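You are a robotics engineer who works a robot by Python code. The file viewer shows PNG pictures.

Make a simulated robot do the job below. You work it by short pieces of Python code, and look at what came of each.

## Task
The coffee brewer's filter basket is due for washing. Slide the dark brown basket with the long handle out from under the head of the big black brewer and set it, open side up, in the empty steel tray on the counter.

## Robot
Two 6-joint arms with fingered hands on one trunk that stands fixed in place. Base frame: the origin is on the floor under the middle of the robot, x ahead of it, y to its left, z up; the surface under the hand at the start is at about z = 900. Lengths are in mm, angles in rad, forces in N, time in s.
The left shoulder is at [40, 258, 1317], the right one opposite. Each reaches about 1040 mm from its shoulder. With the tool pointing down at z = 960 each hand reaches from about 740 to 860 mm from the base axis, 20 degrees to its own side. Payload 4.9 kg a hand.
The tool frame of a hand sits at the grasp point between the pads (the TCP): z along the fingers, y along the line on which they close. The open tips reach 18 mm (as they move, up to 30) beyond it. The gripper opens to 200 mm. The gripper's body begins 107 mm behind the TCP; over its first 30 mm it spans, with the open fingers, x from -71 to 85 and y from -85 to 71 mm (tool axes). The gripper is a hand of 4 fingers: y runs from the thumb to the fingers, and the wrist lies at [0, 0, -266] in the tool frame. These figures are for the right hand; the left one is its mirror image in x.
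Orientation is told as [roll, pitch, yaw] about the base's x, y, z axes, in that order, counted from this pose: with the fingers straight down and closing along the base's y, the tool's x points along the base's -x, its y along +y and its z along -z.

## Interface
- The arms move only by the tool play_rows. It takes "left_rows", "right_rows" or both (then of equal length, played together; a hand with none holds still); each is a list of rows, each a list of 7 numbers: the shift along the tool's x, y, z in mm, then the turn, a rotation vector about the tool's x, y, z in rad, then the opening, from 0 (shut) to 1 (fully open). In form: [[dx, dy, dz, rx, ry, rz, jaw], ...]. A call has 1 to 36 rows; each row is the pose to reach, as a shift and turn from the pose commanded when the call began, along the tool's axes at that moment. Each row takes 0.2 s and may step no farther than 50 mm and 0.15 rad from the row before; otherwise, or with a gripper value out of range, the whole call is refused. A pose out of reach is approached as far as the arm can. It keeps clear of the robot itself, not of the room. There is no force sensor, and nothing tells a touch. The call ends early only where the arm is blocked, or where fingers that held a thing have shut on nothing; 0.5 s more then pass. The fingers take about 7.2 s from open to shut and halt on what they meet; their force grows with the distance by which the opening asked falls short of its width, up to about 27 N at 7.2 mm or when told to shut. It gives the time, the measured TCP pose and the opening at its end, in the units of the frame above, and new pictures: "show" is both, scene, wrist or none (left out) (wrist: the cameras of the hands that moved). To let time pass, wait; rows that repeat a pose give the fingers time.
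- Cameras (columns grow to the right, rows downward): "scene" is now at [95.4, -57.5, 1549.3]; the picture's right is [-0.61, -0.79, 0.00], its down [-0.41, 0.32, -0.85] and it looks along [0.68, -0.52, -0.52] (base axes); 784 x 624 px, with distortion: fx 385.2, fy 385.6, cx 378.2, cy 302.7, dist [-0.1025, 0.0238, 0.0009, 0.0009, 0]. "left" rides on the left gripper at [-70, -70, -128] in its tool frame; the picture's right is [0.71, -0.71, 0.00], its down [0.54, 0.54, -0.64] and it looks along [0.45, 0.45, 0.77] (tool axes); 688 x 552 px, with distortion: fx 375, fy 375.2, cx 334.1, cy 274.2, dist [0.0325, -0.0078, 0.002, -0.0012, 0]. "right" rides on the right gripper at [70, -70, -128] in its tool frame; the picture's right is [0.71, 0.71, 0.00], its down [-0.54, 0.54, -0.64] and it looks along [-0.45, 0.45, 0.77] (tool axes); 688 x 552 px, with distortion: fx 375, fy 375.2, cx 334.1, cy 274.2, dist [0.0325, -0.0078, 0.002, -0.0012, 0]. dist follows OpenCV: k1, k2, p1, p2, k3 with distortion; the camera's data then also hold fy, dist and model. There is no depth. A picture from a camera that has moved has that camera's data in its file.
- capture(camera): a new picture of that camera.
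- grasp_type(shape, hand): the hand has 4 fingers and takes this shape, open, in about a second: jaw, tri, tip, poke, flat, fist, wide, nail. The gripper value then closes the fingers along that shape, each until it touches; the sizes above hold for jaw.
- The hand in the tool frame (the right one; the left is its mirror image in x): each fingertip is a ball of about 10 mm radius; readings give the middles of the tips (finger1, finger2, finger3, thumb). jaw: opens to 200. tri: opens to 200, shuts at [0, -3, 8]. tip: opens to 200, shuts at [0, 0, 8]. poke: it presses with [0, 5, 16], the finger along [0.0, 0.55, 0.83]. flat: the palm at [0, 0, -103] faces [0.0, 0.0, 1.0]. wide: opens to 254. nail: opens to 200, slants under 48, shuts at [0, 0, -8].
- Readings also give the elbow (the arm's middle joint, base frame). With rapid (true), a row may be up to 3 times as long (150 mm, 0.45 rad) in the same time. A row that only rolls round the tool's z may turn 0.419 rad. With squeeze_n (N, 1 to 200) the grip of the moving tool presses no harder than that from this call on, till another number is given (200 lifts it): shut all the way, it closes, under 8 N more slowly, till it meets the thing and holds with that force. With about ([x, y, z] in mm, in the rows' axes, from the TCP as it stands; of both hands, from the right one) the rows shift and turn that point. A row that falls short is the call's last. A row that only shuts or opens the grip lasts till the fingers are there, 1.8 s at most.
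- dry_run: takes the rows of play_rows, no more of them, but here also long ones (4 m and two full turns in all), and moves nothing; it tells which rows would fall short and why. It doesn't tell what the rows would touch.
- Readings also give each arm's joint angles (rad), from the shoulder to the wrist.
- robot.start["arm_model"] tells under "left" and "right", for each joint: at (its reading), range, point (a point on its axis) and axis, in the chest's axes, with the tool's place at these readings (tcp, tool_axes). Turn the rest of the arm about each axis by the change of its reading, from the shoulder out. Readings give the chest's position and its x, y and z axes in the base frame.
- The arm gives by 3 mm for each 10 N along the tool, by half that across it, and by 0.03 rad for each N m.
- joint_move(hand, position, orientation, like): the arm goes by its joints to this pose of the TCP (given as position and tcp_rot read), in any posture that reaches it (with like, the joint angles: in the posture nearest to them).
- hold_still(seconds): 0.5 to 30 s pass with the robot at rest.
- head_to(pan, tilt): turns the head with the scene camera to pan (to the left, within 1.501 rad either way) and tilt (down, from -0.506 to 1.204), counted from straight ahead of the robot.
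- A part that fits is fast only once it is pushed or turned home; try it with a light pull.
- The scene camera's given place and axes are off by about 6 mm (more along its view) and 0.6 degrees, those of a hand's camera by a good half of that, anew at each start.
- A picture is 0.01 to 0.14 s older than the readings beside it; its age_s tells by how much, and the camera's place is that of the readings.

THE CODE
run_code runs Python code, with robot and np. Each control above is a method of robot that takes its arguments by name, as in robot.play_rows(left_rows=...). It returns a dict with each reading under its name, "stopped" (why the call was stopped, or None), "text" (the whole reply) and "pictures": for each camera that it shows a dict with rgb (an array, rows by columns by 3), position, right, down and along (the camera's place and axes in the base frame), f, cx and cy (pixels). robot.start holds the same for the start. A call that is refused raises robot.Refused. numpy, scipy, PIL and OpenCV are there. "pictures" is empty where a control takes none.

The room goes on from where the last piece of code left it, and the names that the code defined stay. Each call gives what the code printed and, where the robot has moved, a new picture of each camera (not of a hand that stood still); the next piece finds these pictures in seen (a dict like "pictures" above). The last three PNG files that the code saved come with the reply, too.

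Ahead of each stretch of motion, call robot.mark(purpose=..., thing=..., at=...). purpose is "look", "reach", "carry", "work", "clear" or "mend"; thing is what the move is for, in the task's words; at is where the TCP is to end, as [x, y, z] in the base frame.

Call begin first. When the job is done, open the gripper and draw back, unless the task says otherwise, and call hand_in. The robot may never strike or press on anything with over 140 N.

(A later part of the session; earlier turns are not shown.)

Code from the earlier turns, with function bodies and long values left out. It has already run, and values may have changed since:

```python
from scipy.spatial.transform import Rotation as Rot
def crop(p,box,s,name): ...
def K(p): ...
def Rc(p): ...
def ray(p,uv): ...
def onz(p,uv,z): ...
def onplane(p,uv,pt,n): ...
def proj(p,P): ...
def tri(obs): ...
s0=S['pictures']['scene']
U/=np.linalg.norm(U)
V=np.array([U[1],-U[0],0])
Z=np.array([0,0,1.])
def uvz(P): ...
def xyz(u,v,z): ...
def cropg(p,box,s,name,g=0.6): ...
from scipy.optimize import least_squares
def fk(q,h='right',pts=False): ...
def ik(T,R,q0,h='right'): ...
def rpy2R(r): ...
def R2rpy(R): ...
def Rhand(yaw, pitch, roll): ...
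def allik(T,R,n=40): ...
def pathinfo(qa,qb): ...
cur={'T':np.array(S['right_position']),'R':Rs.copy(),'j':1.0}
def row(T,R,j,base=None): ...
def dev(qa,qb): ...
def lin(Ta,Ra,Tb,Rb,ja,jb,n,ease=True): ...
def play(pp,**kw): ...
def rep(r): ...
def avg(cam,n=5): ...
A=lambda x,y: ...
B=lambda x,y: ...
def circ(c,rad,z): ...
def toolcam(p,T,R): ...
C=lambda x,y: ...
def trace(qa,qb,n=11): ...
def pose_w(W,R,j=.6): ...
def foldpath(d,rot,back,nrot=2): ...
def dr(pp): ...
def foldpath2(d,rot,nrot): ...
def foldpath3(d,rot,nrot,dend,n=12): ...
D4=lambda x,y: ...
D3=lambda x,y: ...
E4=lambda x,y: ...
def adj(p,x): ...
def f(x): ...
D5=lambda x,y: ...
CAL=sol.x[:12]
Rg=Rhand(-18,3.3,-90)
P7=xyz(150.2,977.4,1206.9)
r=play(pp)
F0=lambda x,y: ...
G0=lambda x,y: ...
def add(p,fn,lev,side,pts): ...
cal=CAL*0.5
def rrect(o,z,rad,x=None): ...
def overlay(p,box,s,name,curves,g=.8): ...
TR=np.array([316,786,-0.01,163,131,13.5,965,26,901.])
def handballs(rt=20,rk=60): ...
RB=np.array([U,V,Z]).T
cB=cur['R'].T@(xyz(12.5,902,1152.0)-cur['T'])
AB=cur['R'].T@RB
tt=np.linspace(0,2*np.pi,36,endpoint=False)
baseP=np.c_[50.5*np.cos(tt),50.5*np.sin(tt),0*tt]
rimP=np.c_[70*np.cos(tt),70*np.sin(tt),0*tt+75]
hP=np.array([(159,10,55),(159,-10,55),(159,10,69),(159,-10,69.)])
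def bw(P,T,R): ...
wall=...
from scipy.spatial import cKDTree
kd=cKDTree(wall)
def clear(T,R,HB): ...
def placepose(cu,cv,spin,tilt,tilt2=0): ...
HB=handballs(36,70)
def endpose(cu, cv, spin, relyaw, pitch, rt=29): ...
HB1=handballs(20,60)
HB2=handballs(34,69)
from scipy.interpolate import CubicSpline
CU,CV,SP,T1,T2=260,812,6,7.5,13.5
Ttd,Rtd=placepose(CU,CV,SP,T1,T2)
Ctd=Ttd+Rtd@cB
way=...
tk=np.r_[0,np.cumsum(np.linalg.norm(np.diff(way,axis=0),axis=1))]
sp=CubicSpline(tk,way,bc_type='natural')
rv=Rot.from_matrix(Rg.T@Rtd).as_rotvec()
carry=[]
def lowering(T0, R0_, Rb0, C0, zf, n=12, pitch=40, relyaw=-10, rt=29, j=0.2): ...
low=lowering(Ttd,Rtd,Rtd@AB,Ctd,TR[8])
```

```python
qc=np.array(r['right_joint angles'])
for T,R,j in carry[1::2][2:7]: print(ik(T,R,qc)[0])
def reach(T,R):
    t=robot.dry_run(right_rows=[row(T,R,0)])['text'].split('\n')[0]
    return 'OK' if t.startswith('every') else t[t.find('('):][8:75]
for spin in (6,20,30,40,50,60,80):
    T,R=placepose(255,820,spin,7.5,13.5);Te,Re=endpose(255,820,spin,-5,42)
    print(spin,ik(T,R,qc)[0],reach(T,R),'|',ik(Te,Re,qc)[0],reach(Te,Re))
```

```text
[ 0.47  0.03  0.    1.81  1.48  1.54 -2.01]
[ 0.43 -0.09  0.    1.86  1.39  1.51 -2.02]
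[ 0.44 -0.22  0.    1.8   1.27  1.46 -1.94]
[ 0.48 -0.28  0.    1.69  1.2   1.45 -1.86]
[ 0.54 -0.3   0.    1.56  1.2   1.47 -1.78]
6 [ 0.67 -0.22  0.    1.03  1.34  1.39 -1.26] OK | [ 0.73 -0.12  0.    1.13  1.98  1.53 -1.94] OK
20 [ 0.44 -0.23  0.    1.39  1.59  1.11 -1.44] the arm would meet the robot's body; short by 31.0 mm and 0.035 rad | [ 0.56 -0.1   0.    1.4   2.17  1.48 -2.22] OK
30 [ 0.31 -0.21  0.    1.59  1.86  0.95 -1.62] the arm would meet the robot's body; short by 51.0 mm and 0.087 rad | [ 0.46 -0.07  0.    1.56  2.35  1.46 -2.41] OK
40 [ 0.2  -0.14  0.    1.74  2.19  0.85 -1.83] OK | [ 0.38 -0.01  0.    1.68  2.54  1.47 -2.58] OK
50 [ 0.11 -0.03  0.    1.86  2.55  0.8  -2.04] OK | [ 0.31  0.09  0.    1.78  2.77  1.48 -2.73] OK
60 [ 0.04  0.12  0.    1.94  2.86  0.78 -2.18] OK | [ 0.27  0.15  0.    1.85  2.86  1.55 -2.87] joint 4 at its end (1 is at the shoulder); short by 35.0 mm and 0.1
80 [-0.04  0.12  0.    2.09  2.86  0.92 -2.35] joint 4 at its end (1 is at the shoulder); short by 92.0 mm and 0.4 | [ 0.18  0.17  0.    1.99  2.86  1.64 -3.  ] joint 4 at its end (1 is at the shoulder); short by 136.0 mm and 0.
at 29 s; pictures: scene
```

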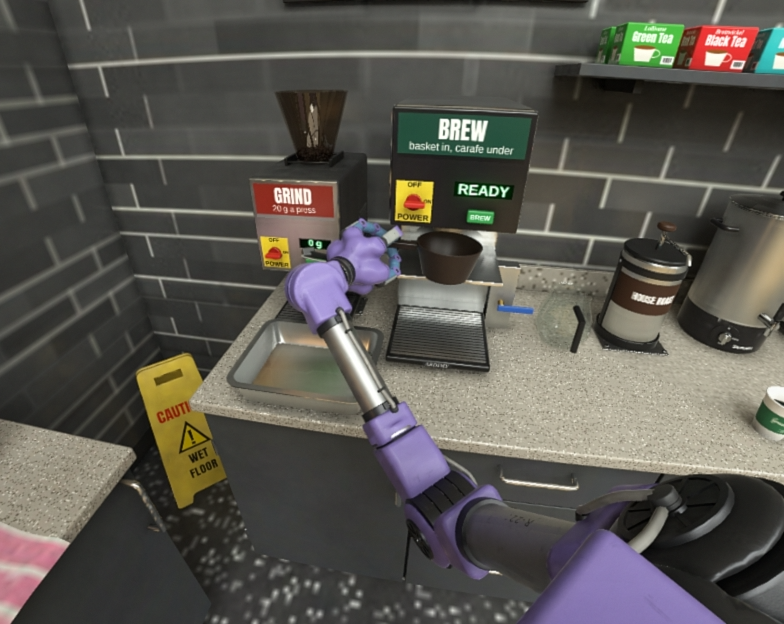

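```python
CU,CV,SP,T1,T2=252,817,4,11,11
Ttd,Rtd=placepose(CU,CV,SP,T1,T2);Ctd=Ttd+Rtd@cB
sideP=np.concatenate([baseP+(rimP-baseP)*s for s in np.linspace(0,1,8)])
print(uvz(Ttd),uvz(Ctd),clear(Ttd,Rtd,HB1),kd.query(bw(sideP,Ttd,Rtd))[0].min())
way=np.array([uvz(cur['T']+cur['R']@cB),(13,860,1155),(22,815,1155),(65,790,1146),(165,796,1090),(238,812,1025),(CU,CV,Ctd[2]+32)])
tk=np.r_[0,np.cumsum(np.linalg.norm(np.diff(way,axis=0),axis=1))];sp=CubicSpline(tk,way,bc_type='natural')
sm=lambda x:(lambda k:3*k*k-2*k**3)(np.clip(x,0,1))
def mkcarry(extra):
    carry=[]
    for s in np.linspace(0,1,27)[1:]:
        e=0.15*s+0.85*sm(s);k=sm((e-.15)/.45);k2=sm((e-.2)/.6)
        spin=SP*k+extra*np.sin(np.pi*sm((e-.1)/.9))
        R=Rot.from_rotvec(Z*np.radians(spin)).as_matrix()@Rot.from_rotvec(U*np.radians(T1*k)+V*np.radians(T2*k2)).as_matrix()@Rg
        carry.append((xyz(*sp(e*tk[-1]))-R@cB,R,0.))
    return carry
low=lowering(Ttd,Rtd,Rtd@AB,Ctd,TR[8],pitch=42,relyaw=-8)
for T,R,j in low[::2]: print(uvz(T).round(),round(clear(T,R,handballs(29,66))),ik(T,R,qc)[0])
for extra in (0,15,30):
    carry=mkcarry(extra);print(extra,[round(ik(T,R,qc)[0][1],2) for T,R,j in carry[1::2]])
    print(dr(carry[1::2]+[(Ttd,Rtd,0)]+low))
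print(reach(low[-1][0]-low[-1][1][:,2]*35,low[-1][1]),reach(low[-1][0]+xyz(-30,-30,170),low[-1][1]))
```

```text
[ 375.56  818.32 1002.07] [252.   817.   914.49] 12.185377077873724 7.621100652304744
[ 375.  816. 1001.] 11 [ 0.72 -0.21  0.    0.95  1.36  1.46 -1.32]
[377. 816. 998.] 12 [ 0.72 -0.21  0.    0.98  1.42  1.45 -1.39]
[379. 815. 991.] 12 [ 0.72 -0.2   0.    1.02  1.53  1.46 -1.49]
[382. 814. 983.] 11 [ 0.72 -0.18  0.    1.05  1.64  1.48 -1.61]
[384. 814. 975.] 11 [ 0.74 -0.16  0.    1.06  1.76  1.52 -1.72]
[386. 814. 967.] 10 [ 0.75 -0.14  0.    1.06  1.85  1.55 -1.81]
[387. 814. 963.] 10 [ 0.77 -0.13  0.    1.05  1.9   1.58 -1.86]
0 [np.float64(0.14), np.float64(0.1), np.float64(0.03), np.float64(-0.08), np.float64(-0.18), np.float64(-0.22), np.float64(-0.22), np.float64(-0.23), np.float64(-0.23), np.float64(-0.23), np.float64(-0.22), np.float64(-0.22), np.float64(-0.21)]
OK
15 [np.float64(0.14), np.float64(0.1), np.float64(0.03), np.float64(-0.08), np.float64(-0.2), np.float64(-0.25), np.float64(-0.25), np.float64(-0.25), np.float64(-0.25), np.float64(-0.24), np.float64(-0.23), np.float64(-0.22), np.float64(-0.21)]
row 6, 7, 8, 9, 10, 11, 12, 13, ... (row 6: the arm would meet the robot's body; short by 44.0 mm and 0.14 rad; another posture of the arm reaches
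30 [np.float64(0.14), np.float64(0.1), np.float64(0.03), np.float64(-0.08), np.float64(-0.2), np.float64(-0.2), np.float64(-0.17), np.float64(-0.23), np.float64(-0.26), np.float64(-0.25), np.float64(-0.23), np.float64(-0.22), np.float64(-0.21)]
row 5, 6, 7, 8, 9, 10, 11, 12,  ... (row 5: the arm would meet the robot's body; short by 13.0 mm and 0.052 rad; another posture of the arm reache
OK OK
at 29 s; pictures: scene
```

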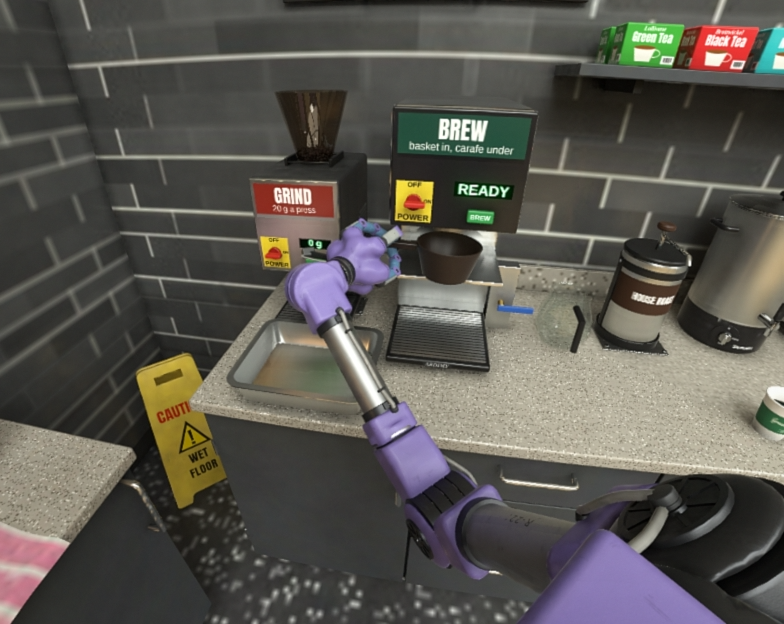

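```python
way=np.array([uvz(cur['T']+cur['R']@cB),(13,862,1156),(24,818,1159),(70,794,1158),(175,802,1128),(240,812,1050),(CU,CV,Ctd[2]+32)])
tk=np.r_[0,np.cumsum(np.linalg.norm(np.diff(way,axis=0),axis=1))];sp=CubicSpline(tk,way,bc_type='natural')
carry=mkcarry(0)
boxes={'shelf':((-115,876,1140),(140,1090,1148)),'head':((-116,853,1266),(144,1200,1550)),'grinder':((258,905,1105),(480,1200,1340))}
def bd(P,b): Q=np.array([uvz(p) for p in P]);return np.linalg.norm(np.maximum(0,np.maximum(np.array(b[0])-Q,Q-np.array(b[1]))),axis=1)
ok=True
for n,b in boxes.items():
    c1=[round(bd(bw(sideP,T,R),b).min()) for T,R,j in carry];c2=[round((bd((R@HB1[:,:3].T).T+T,b)-HB1[:,3]).min()) for T,R,j in carry]
    print(n,c1,'\n   hand',c2);ok&=min(c1[4:])>=7 and min(c2[4:])>=7
t=dr(carry);print(t,ok)
if ok and t=='OK':
    robot.mark(purpose='carry',thing='filter basket',at=Ttd.tolist())
    r=play(carry)
    s9=avg('scene');r9=avg('right')
    cs=[rrect(TR[5],TR[6],22),rrect(TR[7],TR[8],10)]
    overlay(s9,(210,260,410,425),6,'a.png',cs+[bw(P,cur['T'],cur['R']) for P in (baseP,rimP)]);cropg(r9,(130,120,530,480),3,'b.png')
```

```text
shelf [4, 5, 6, 8, 9, 10, 14, 24, 31, 34, 32, 26, 19, 15, 15, 16, 26, 45, 63, 80, 96, 110, 122, 132, 139, 143] 
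   hand [26, 29, 34, 42, 53, 63, 75, 88, 101, 114, 127, 140, 152, 165, 177, 184, 189, 195, 199, 203, 205, 207, 209, 211, 213, 214]
head [39, 38, 37, 35, 34, 33, 32, 33, 34, 38, 44, 54, 66, 80, 97, 115, 135, 155, 175, 193, 210, 225, 238, 248, 255, 259] 
   hand [-3, -1, 3, 8, 17, 27, 37, 50, 65, 81, 97, 110, 125, 141, 156, 171, 184, 197, 210, 221, 231, 240, 248, 255, 259, 262]
grinder [176, 176, 177, 178, 180, 182, 179, 170, 153, 134, 114, 93, 73, 54, 40, 28, 21, 15, 15, 29, 44, 57, 69, 79, 86, 90] 
   hand [53, 57, 64, 73, 83, 94, 101, 104, 101, 96, 92, 88, 83, 78, 74, 71, 69, 67, 66, 65, 64, 67, 71, 75, 77, 79]
OK True
stopped None uvz [ 375.78  817.5  1033.1 ] err [-0.39  0.75 -0.97] rot err [-2. -1. -2.] w 32.8 
 tips [[17.1, 3.2, 3.6], [3.2, 18.3, 4.1], [-17.8, -2.7, 3.2], [-0.5, -18.9, 4.3]] 
 q [0.744, -0.215, 0.0, 1.004, 1.367, 1.484, -1.4]
at 34 s; pictures: scene, right, a.png, b.png
```

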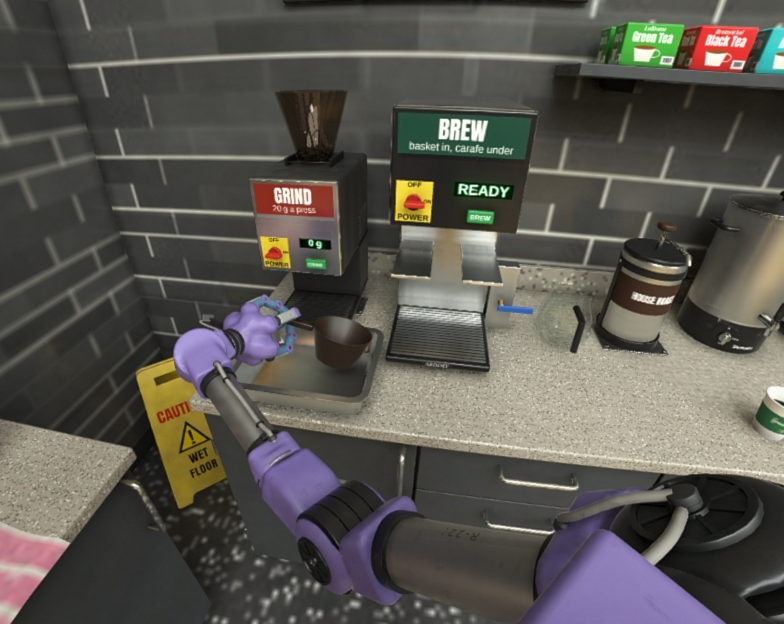

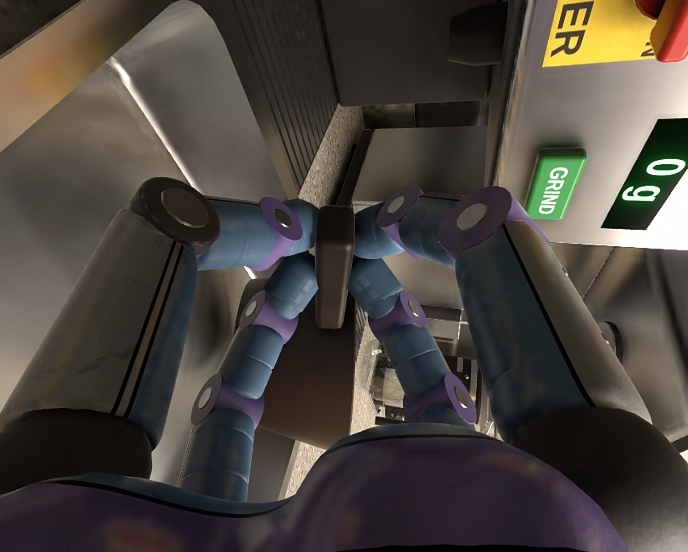

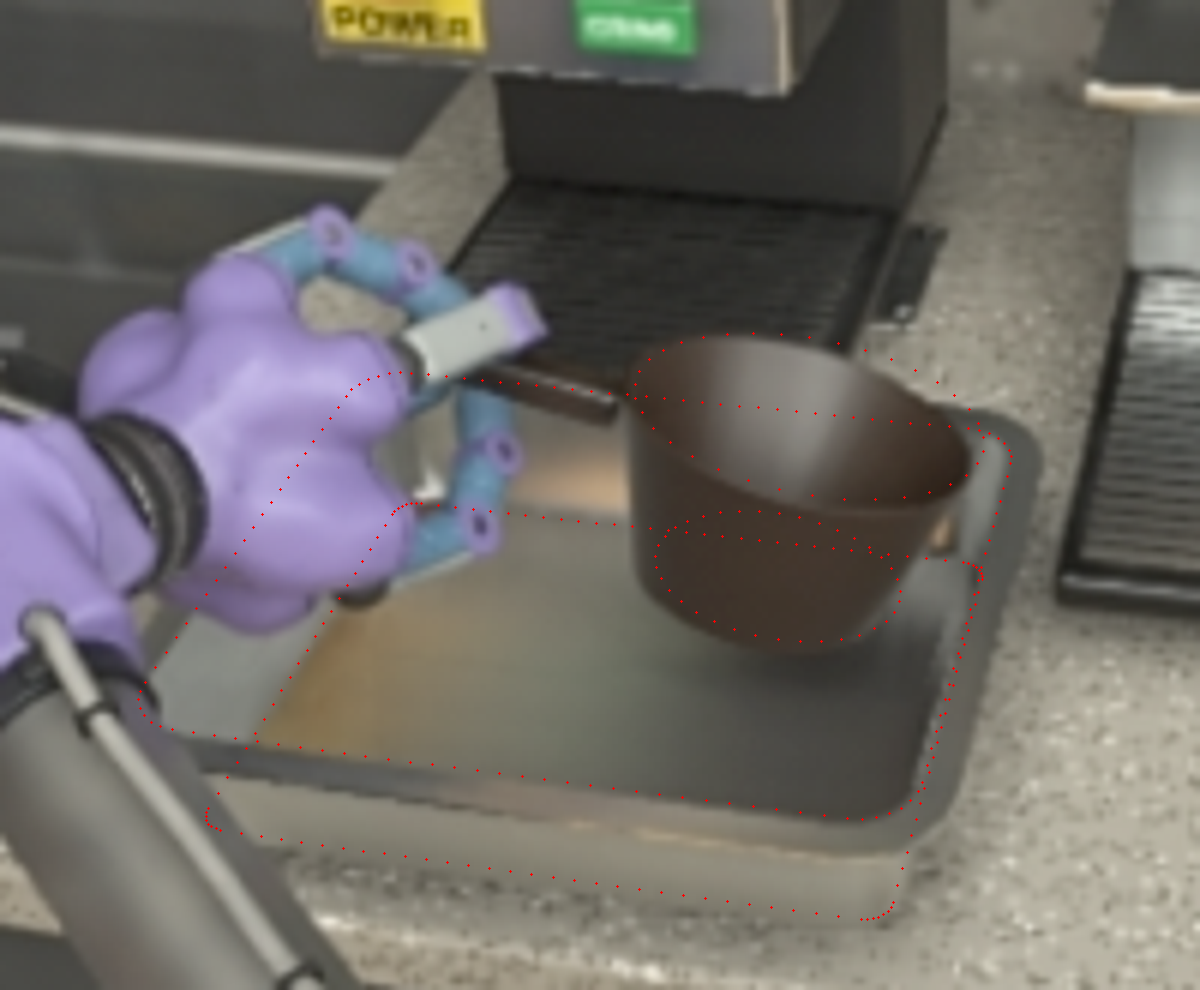

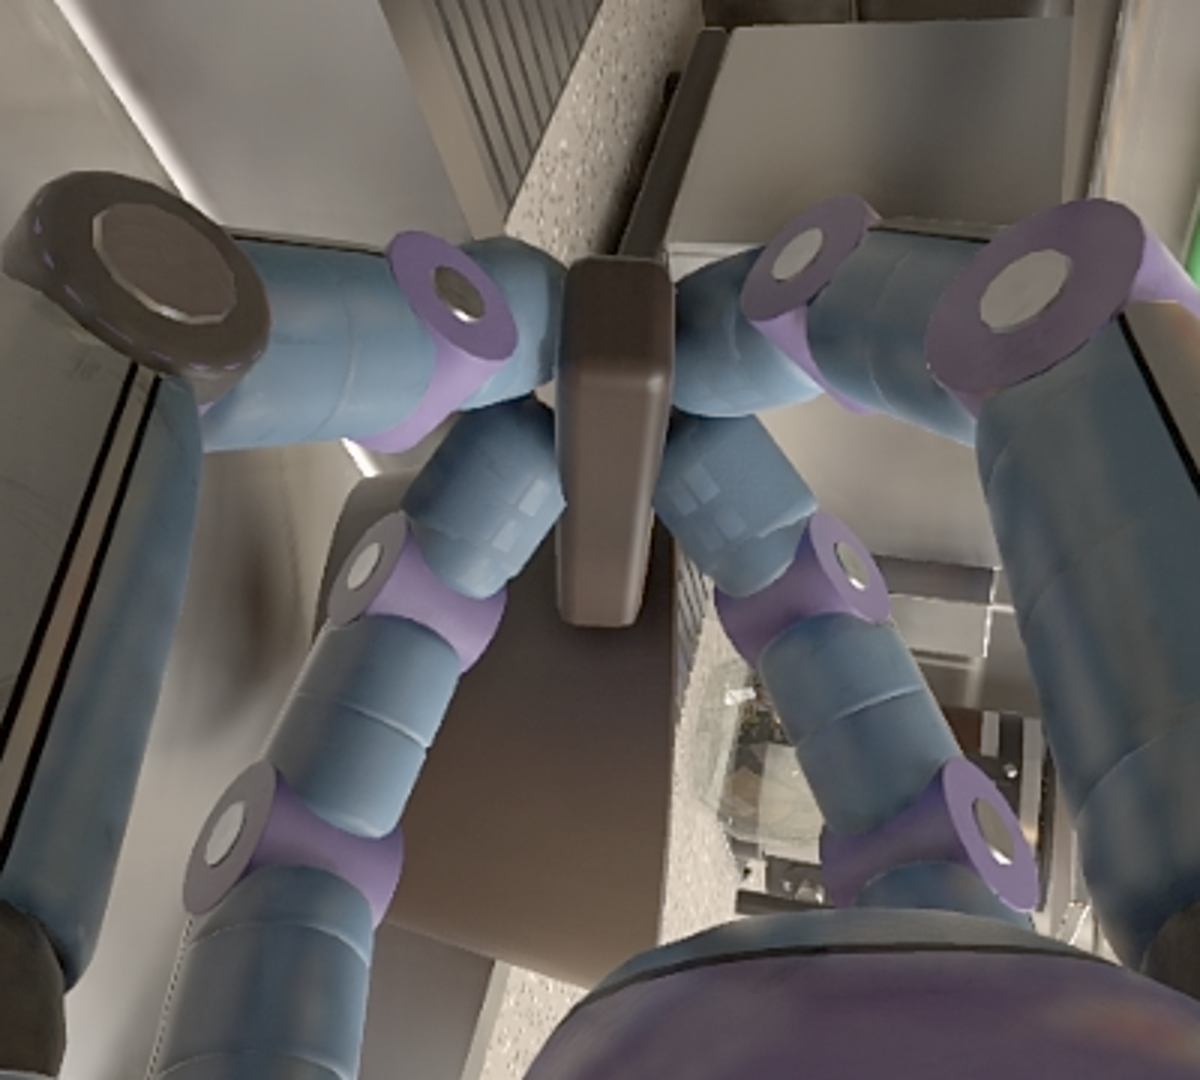

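```python
def plane2(p,a,b):
    o,d1=ray(p,a);_,d2=ray(p,b);n=np.cross(d1,d2);return o,n/np.linalg.norm(n)
for cal_ in (CAL,np.zeros(12)):
    a9=adj(r9,cal_);sc=adj(s0,cal_)
    for n,sp_,rp in [('floor back',(F0(520,372),F0(930,414)),[D5(58,10),D5(178,192)]),('rim inner back',(F0(490,260),F0(950,304)),[D5(382,5),D5(466,228)]),('rim outer back',(F0(480,247),F0(960,291)),[D5(420,5),D5(503,215)])]:
        o,nn=plane2(sc,*sp_);print(n,[uvz(onplane(a9,uv,o,nn)).round(1) for uv in rp])
# basket with its sag about the grip
sag=Rot.from_rotvec(AB[:,1]*np.radians(2.6)).as_matrix();cB0=Rg.T@(xyz(12.5,982,1147.5)-P7)
cB2=sag@cB0;AB2=sag@AB
def bw2(P,T,R): return (R@(cB2[:,None]+AB2@P.T)).T+T
e=bw2(baseP,cur['T'],cur['R']);print(uvz(e[e[:,2].argmin()]),uvz(e.mean(0)))
overlay(s9,(270,290,400,400),8,'a.png',[bw2(P,cur['T'],cur['R']) for P in (baseP,rimP)])
overlay(r9,(0,0,500,500),2,'b.png',cs+[bw2(P,cur['T'],cur['R']) for P in (baseP,rimP)])
```

```text
floor back [array([391.4, 894.9, 896.5]), array([343.6, 896.6, 896. ])]
rim inner back [array([383.9, 906. , 962.5]), array([309.2, 925.6, 949.2])]
rim outer back [array([383.8, 905.9, 970.8]), array([342.2, 893.8, 980.2])]
floor back [array([396.9, 888. , 903.7]), array([349.7, 890.6, 902.3])]
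rim inner back [array([372.9, 927. , 949.1]), array([295.9, 940.9, 939.9])]
rim outer back [array([377. , 919.9, 962.7]), array([334.6, 903.6, 974.9])]
[220.48 849.65 929.27] [255.25 816.31 944.44]
at 34 s; pictures: a.png, b.png
```

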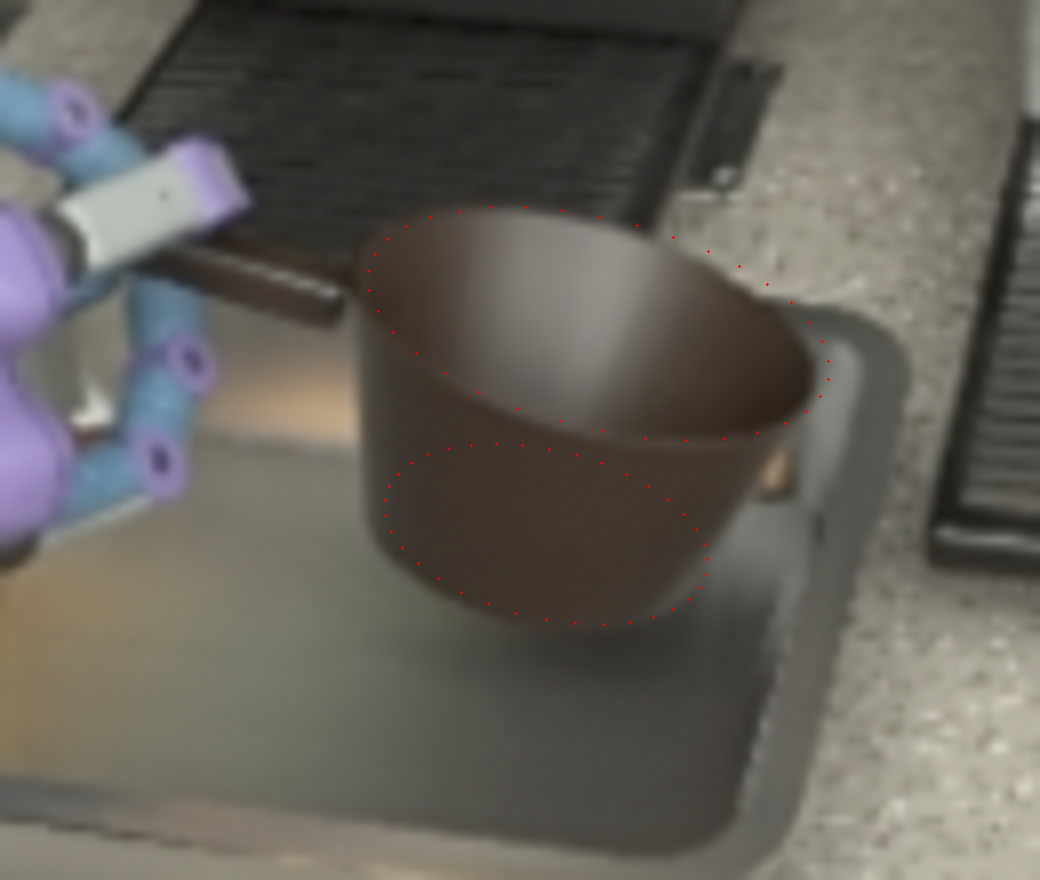

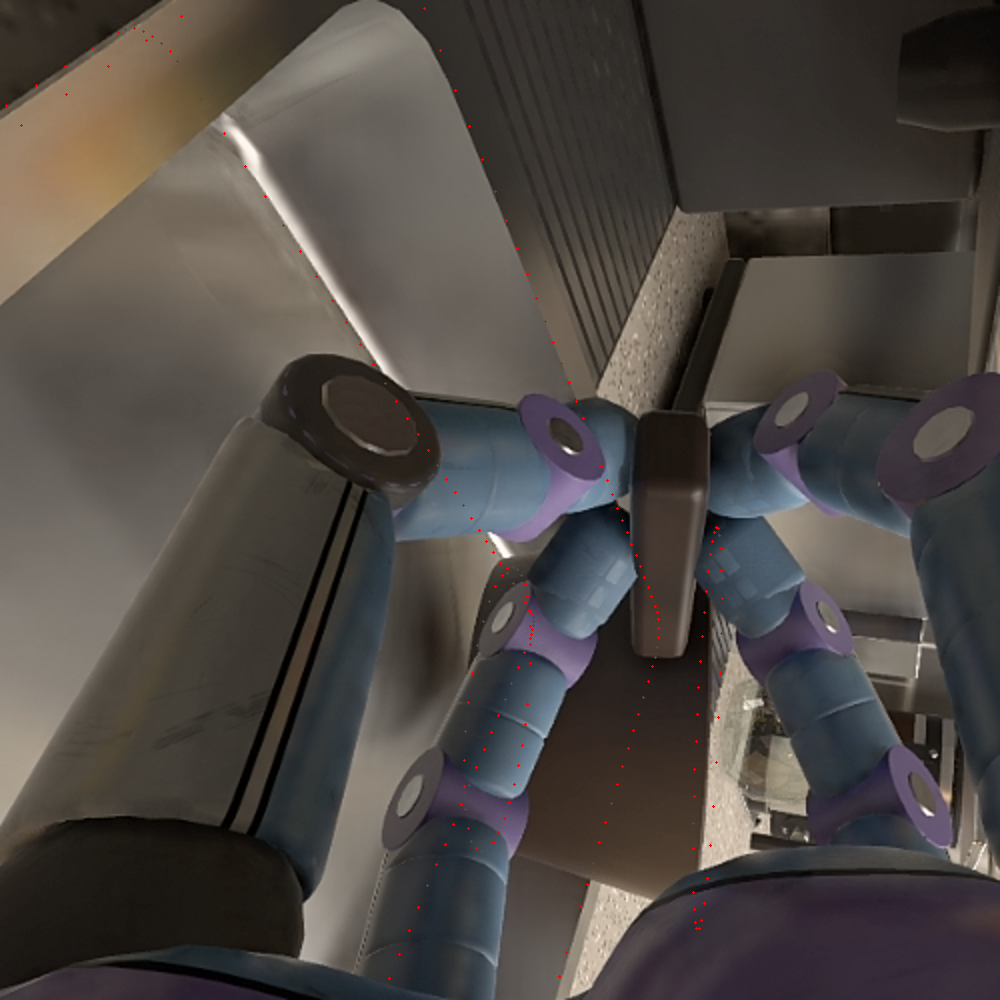

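```python
P10=cur['T']+xyz(0,0,-33)
robot.mark(purpose='carry',thing='filter basket',at=P10.tolist())
Tb=cur['T'].copy()
r=play([(Tb+xyz(0,0,-d),cur['R'],0.) for d in (5,13,21,27,31,33)])
s10=avg('scene');r10=avg('right')
cropg(r10,(130,120,530,480),3,'b.png');cropg(s10,(200,280,400,425),6,'a.png',.8)
```

```text
stopped None uvz [ 375.34  819.   1002.6 ] err [ 0.31 -0.65  1.53] rot err [ -7.   3. -13.] w 32.9 
 tips [[16.9, 3.4, 3.5], [3.5, 18.0, 3.7], [-18.2, -3.3, 4.0], [-0.4, -19.9, 5.0]] 
 q [0.735, -0.209, 0.0, 0.935, 1.349, 1.459, -1.321]
at 36 s; pictures: scene, right, b.png, a.png
```

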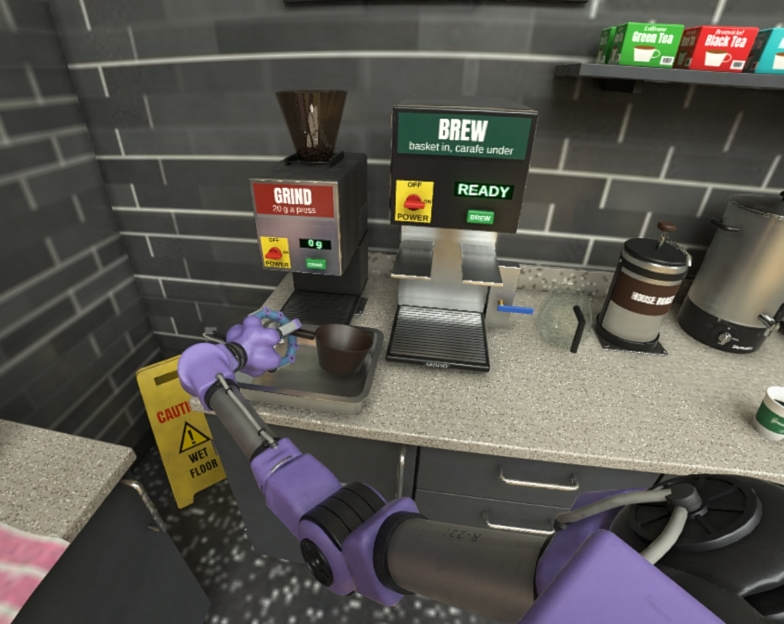

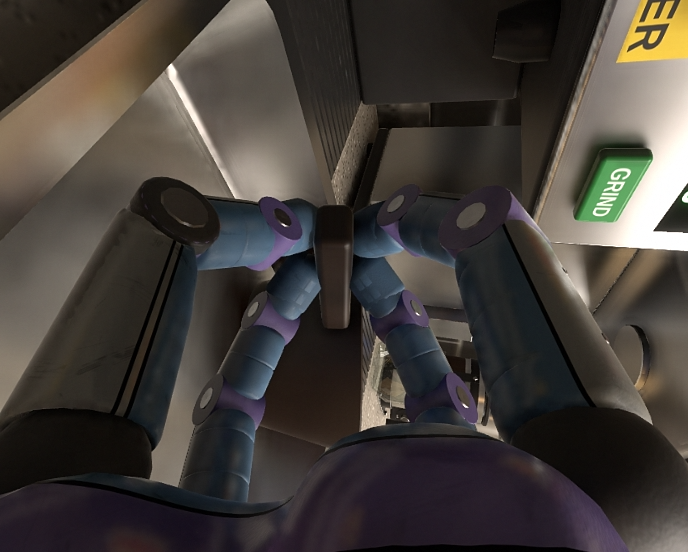

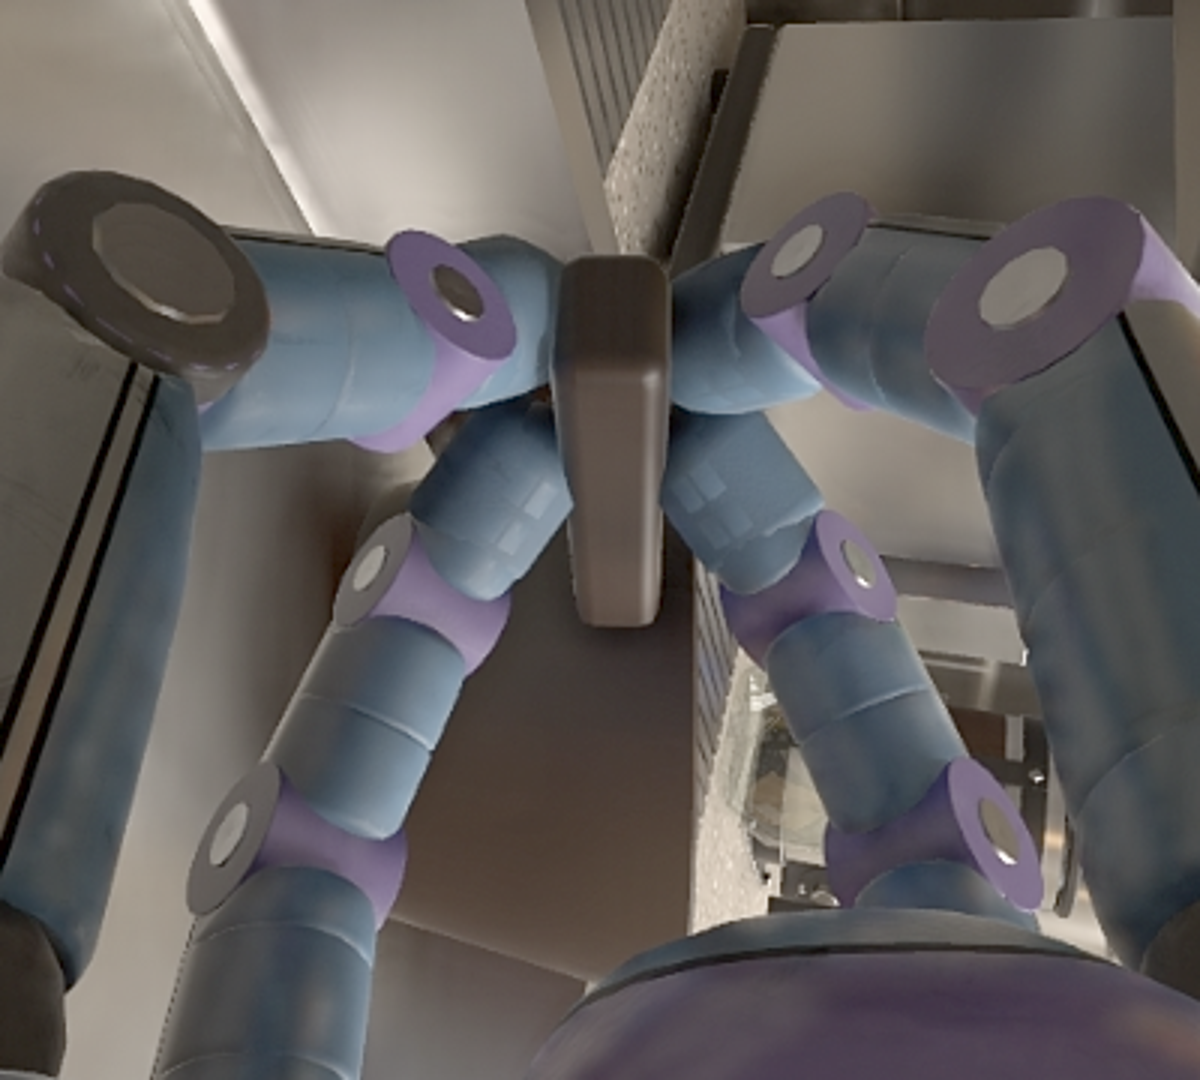

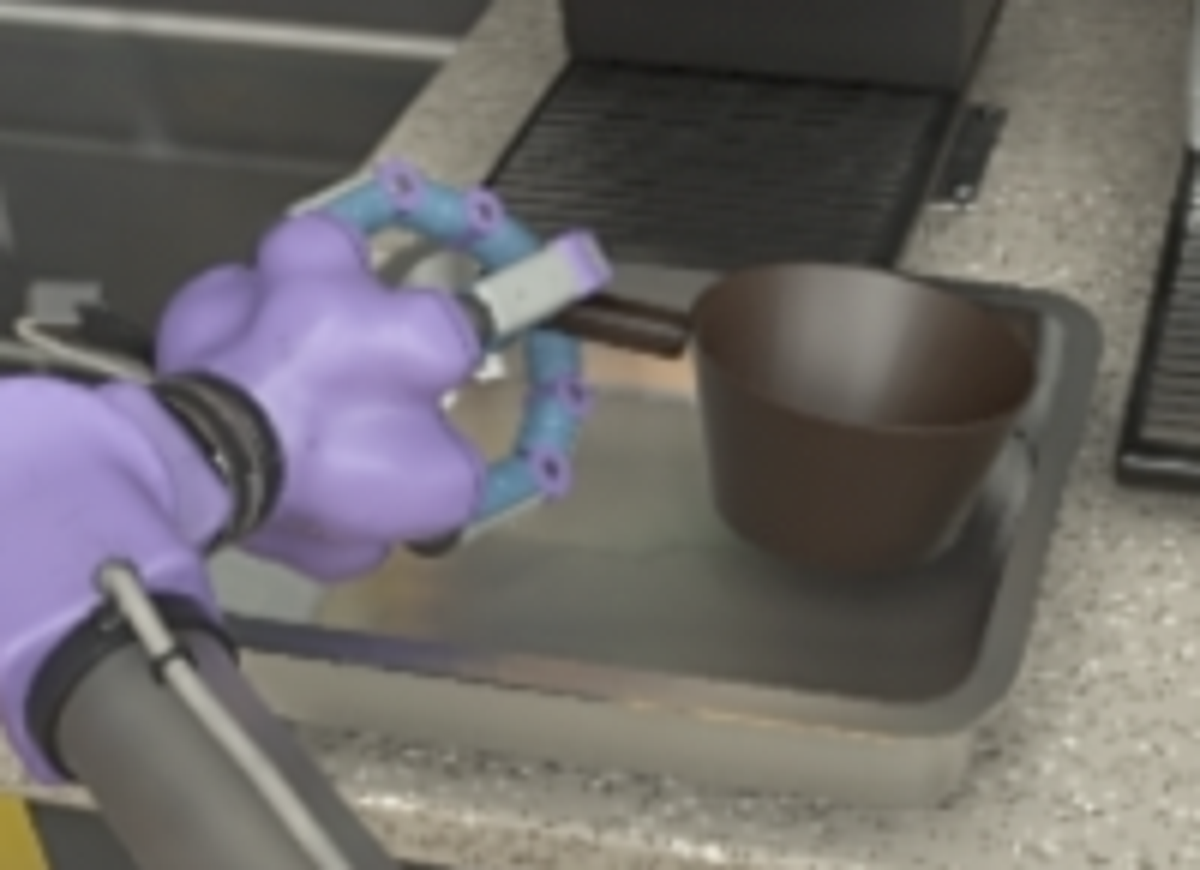

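```python
C0=cur['T']+cur['R']@cB0+xyz(2,0,1.5);Rb0=cur['R']@AB
low=lowering(cur['T'],cur['R'],Rb0,C0,902,n=13,pitch=42,relyaw=-8,rt=29)
js=np.r_[.165,.18,np.linspace(.185,.22,12)]
low=[(T,R,float(j)) for (T,R,_),j in zip(low,js)]
print(uvz(cur['T']),[ (uvz(T).round().tolist(),round(clear(T,R,handballs(30,66)))) for T,R,j in low[::2]])
t=dr(low);print(t)
if t=='OK':
    robot.mark(purpose='carry',thing='filter basket',at=low[-1][0].tolist())
    r=play(low)
    s11=avg('scene');r11=avg('right')
    cropg(r11,(130,120,530,480),3,'b.png');cropg(s11,(200,280,400,425),6,'a.png',.8)
```

```text
[ 375.56  818.32 1001.07] [([376.0, 817.0, 1005.0], 14), ([378.0, 816.0, 1002.0], 14), ([380.0, 816.0, 995.0], 12), ([382.0, 815.0, 988.0], 10), ([385.0, 815.0, 979.0], 10), ([387.0, 815.0, 971.0], 9), ([388.0, 815.0, 965.0], 9)]
OK
stopped None uvz [390.04 814.87 965.2 ] err [1.11 0.74 1.61] rot err [-9.  4. -7.] w 42.9 
 tips [[24.3, -0.2, 4.7], [4.1, 24.6, 5.3], [-23.9, -0.8, 5.2], [-0.1, -29.7, 6.8]] 
 q [0.775, -0.131, 0.0, 1.04, 1.89, 1.573, -1.861]
at 40 s; pictures: scene, right, b.png, a.png
```

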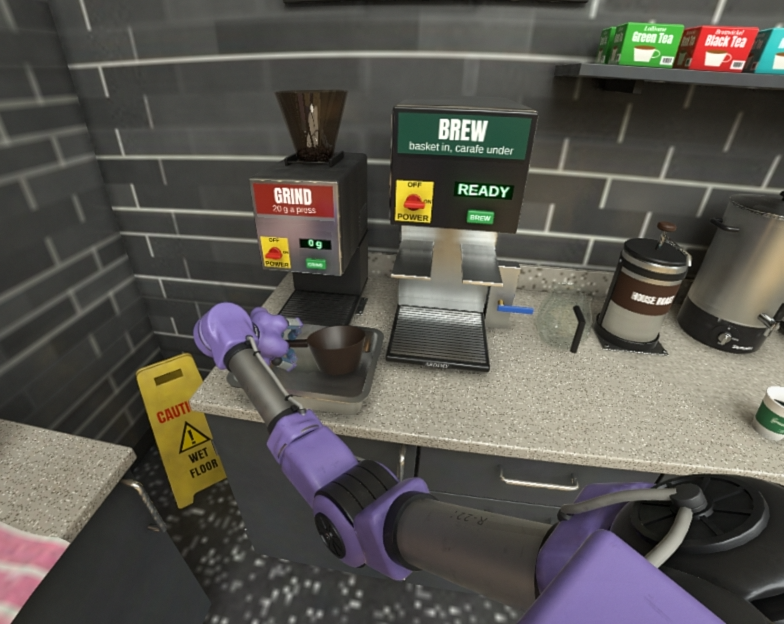

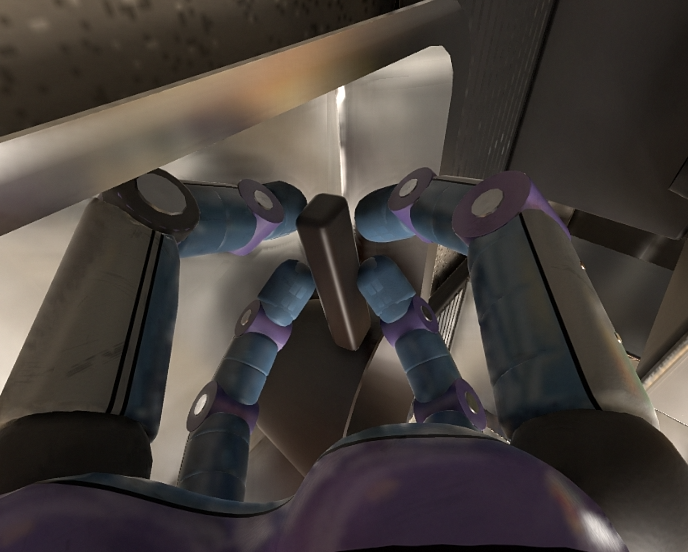

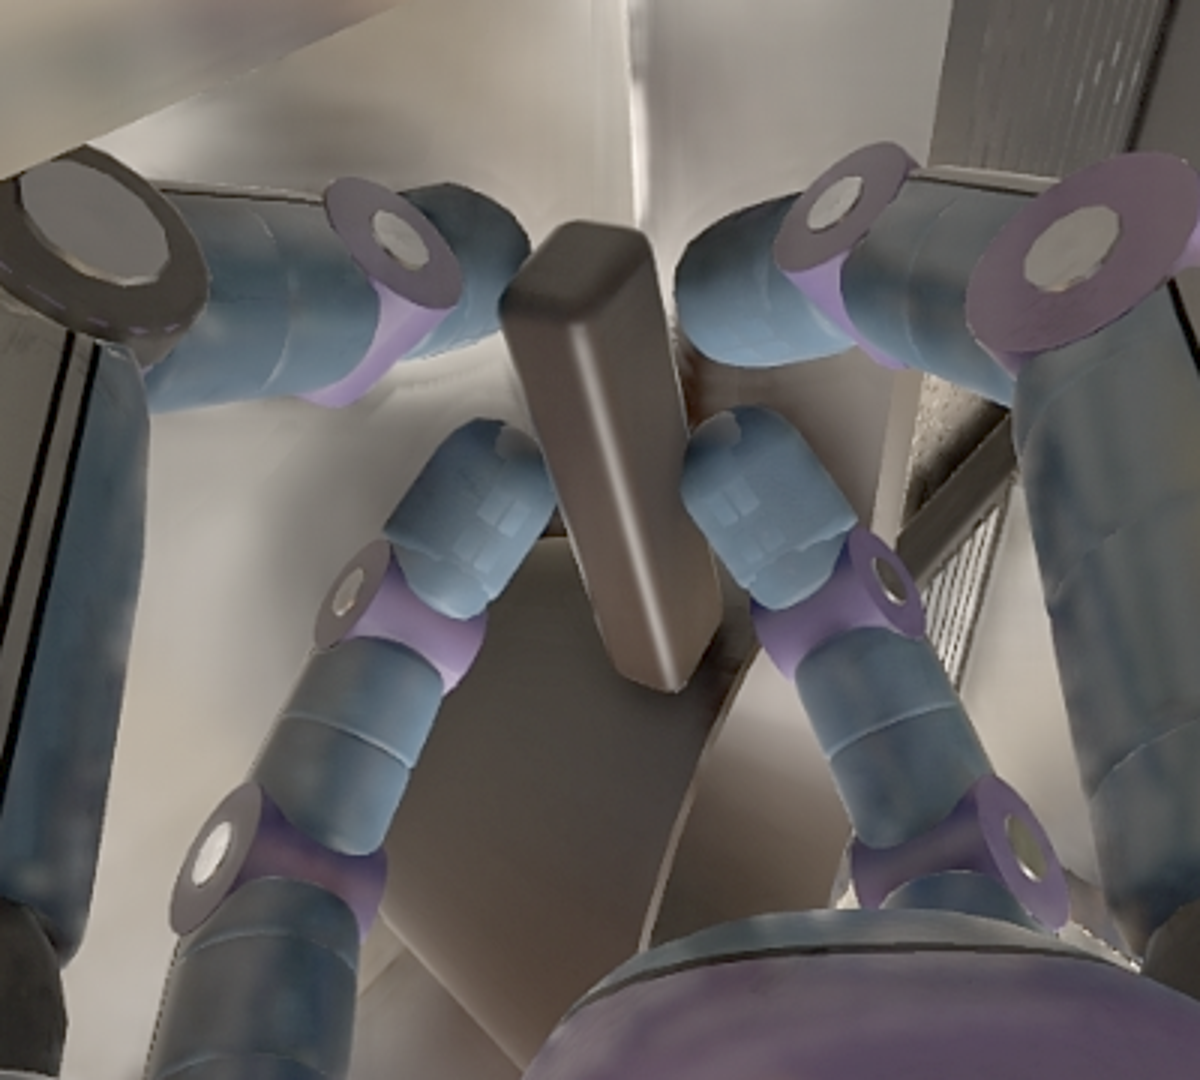

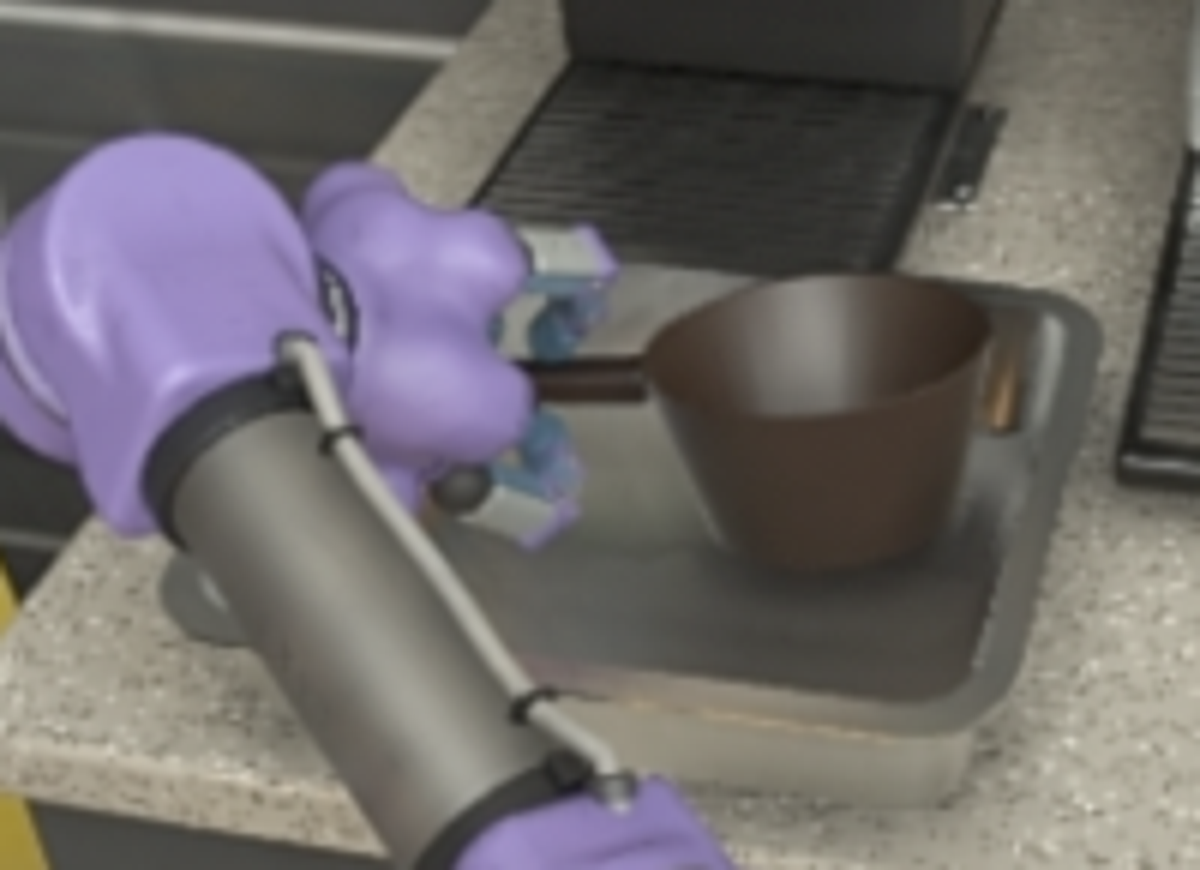

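```python
H=lambda x,y:(200+x/6-.5,280+y/6-.5)
t2=np.linspace(0,2*np.pi,1440);ringT=np.c_[70*np.cos(t2),70*np.sin(t2),0*t2+75];ringB=np.c_[50.5*np.cos(t2),50.5*np.sin(t2),0*t2]
def fitbasket(curves,points,x0):
    def W(x,P): return (Rot.from_rotvec(x[3:]/100).as_matrix()@RB@np.atleast_2d(P).T).T+xyz(*x[:3])
    def g(x):
        out=[]
        for p,ring,pts in curves:
            c=proj(adj(p,cal),W(x,ring))
            for k in pts:
                i=np.linalg.norm(c[:-1]-k,axis=1).argmin();d=c[i+1]-c[i];d/=np.linalg.norm(d);e=c[i]-k;out.append(d[0]*e[1]-d[1]*e[0])
        for p,P,uv in points: out+=list(proj(adj(p,cal),W(x,P))[0]-uv)
        return out
    s=least_squares(g,x0,loss='soft_l1');x=s.x
    up=uvz(W(x,[0,0,1.])[0]-W(x,[0,0,0.])[0]);e=W(x,ringB)
    print('base',x[:3],'up',up,'tilt',np.degrees(np.arccos(up[2])).round(1),'low',uvz(e[e[:,2].argmin()]),'handle end',uvz(W(x,[159,0,59])[0]),'res',np.round(s.fun,1))
    return x,W
x,W=fitbasket([(s11,ringT,[H(*k) for k in [(645,355),(680,312),(770,280),(860,272),(950,285),(990,322),(960,370),(880,405),(780,420),(690,405)]]),(s11,ringB,[H(*k) for k in [(770,565),(830,575),(890,562),(925,540)]]),(r11,ringT,[D5(*k) for k in [(745,660),(700,750),(665,850),(642,935)]])],
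  [(r11,[158,-9,65],D5(575,322)),(r11,[158,-9,53],D5(503,308)),(r11,[158,9,65],D5(643,232)),(r11,[73,-9,65],D5(674,690))],[260,815,905,0,0,0])
print([uvz(cur['T']+cur['R']@np.array(t)).round() for t in r['right_fingertips']])
print('wall',kd.query(W(x,sideP))[0].min())
```

```text
base [255.99 826.05 909.53] up [0.06 0.18 0.98] tilt 10.9 low [272.88 872.67 899.99] handle end [416.34 809.21 962.14] res [ 1.8  1.5  0.9  0.7  1.  -0.4 -2.7 -2.4 -1.2 -0.3  0.1  0.6  0.1 -1.
  3.   3.2  1.5 -0.1 -0.7  0.8 -3.8 -1.9  1.1 -0.2 -0.3 -2.3]
[array([405., 831., 973.]), array([373., 831., 975.]), array([373., 806., 947.]), array([410., 807., 943.])]
wall 2.492155421242228
at 40 s; pictures: none, as the robot has not moved
```

```python
Tb=cur['T'].copy();Rb=cur['R'].copy()
pp=[(Tb+xyz(-7*s*s,-11*s,0),Rb,float(.22+.08*s)) for s in np.linspace(0,1,7)[1:]]
print(dr(pp),clear(pp[-1][0],Rb,handballs(40,73)))
robot.mark(purpose='carry',thing='filter basket',at=pp[-1][0].tolist())
r=play(pp)
s12=avg('scene');r12=avg('right')
cropg(r12,(130,120,530,480),3,'b.png');cropg(s12,(200,280,400,425),6,'a.png',.8)
```

```text
OK 10.164698641413892
stopped None uvz [382.32 804.21 964.5 ] err [ 0.82 -0.    0.91] rot err [ 0.  6. -1.] w 59.9 
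 tips [[38.7, -0.1, 8.5], [1.3, 38.3, 8.2], [-39.3, -0.3, 8.4], [0.3, -38.1, 8.0]] 
 q [0.731, -0.14, 0.0, 1.114, 1.885, 1.595, -1.89]
at 41 s; pictures: scene, right, b.png, a.png
```

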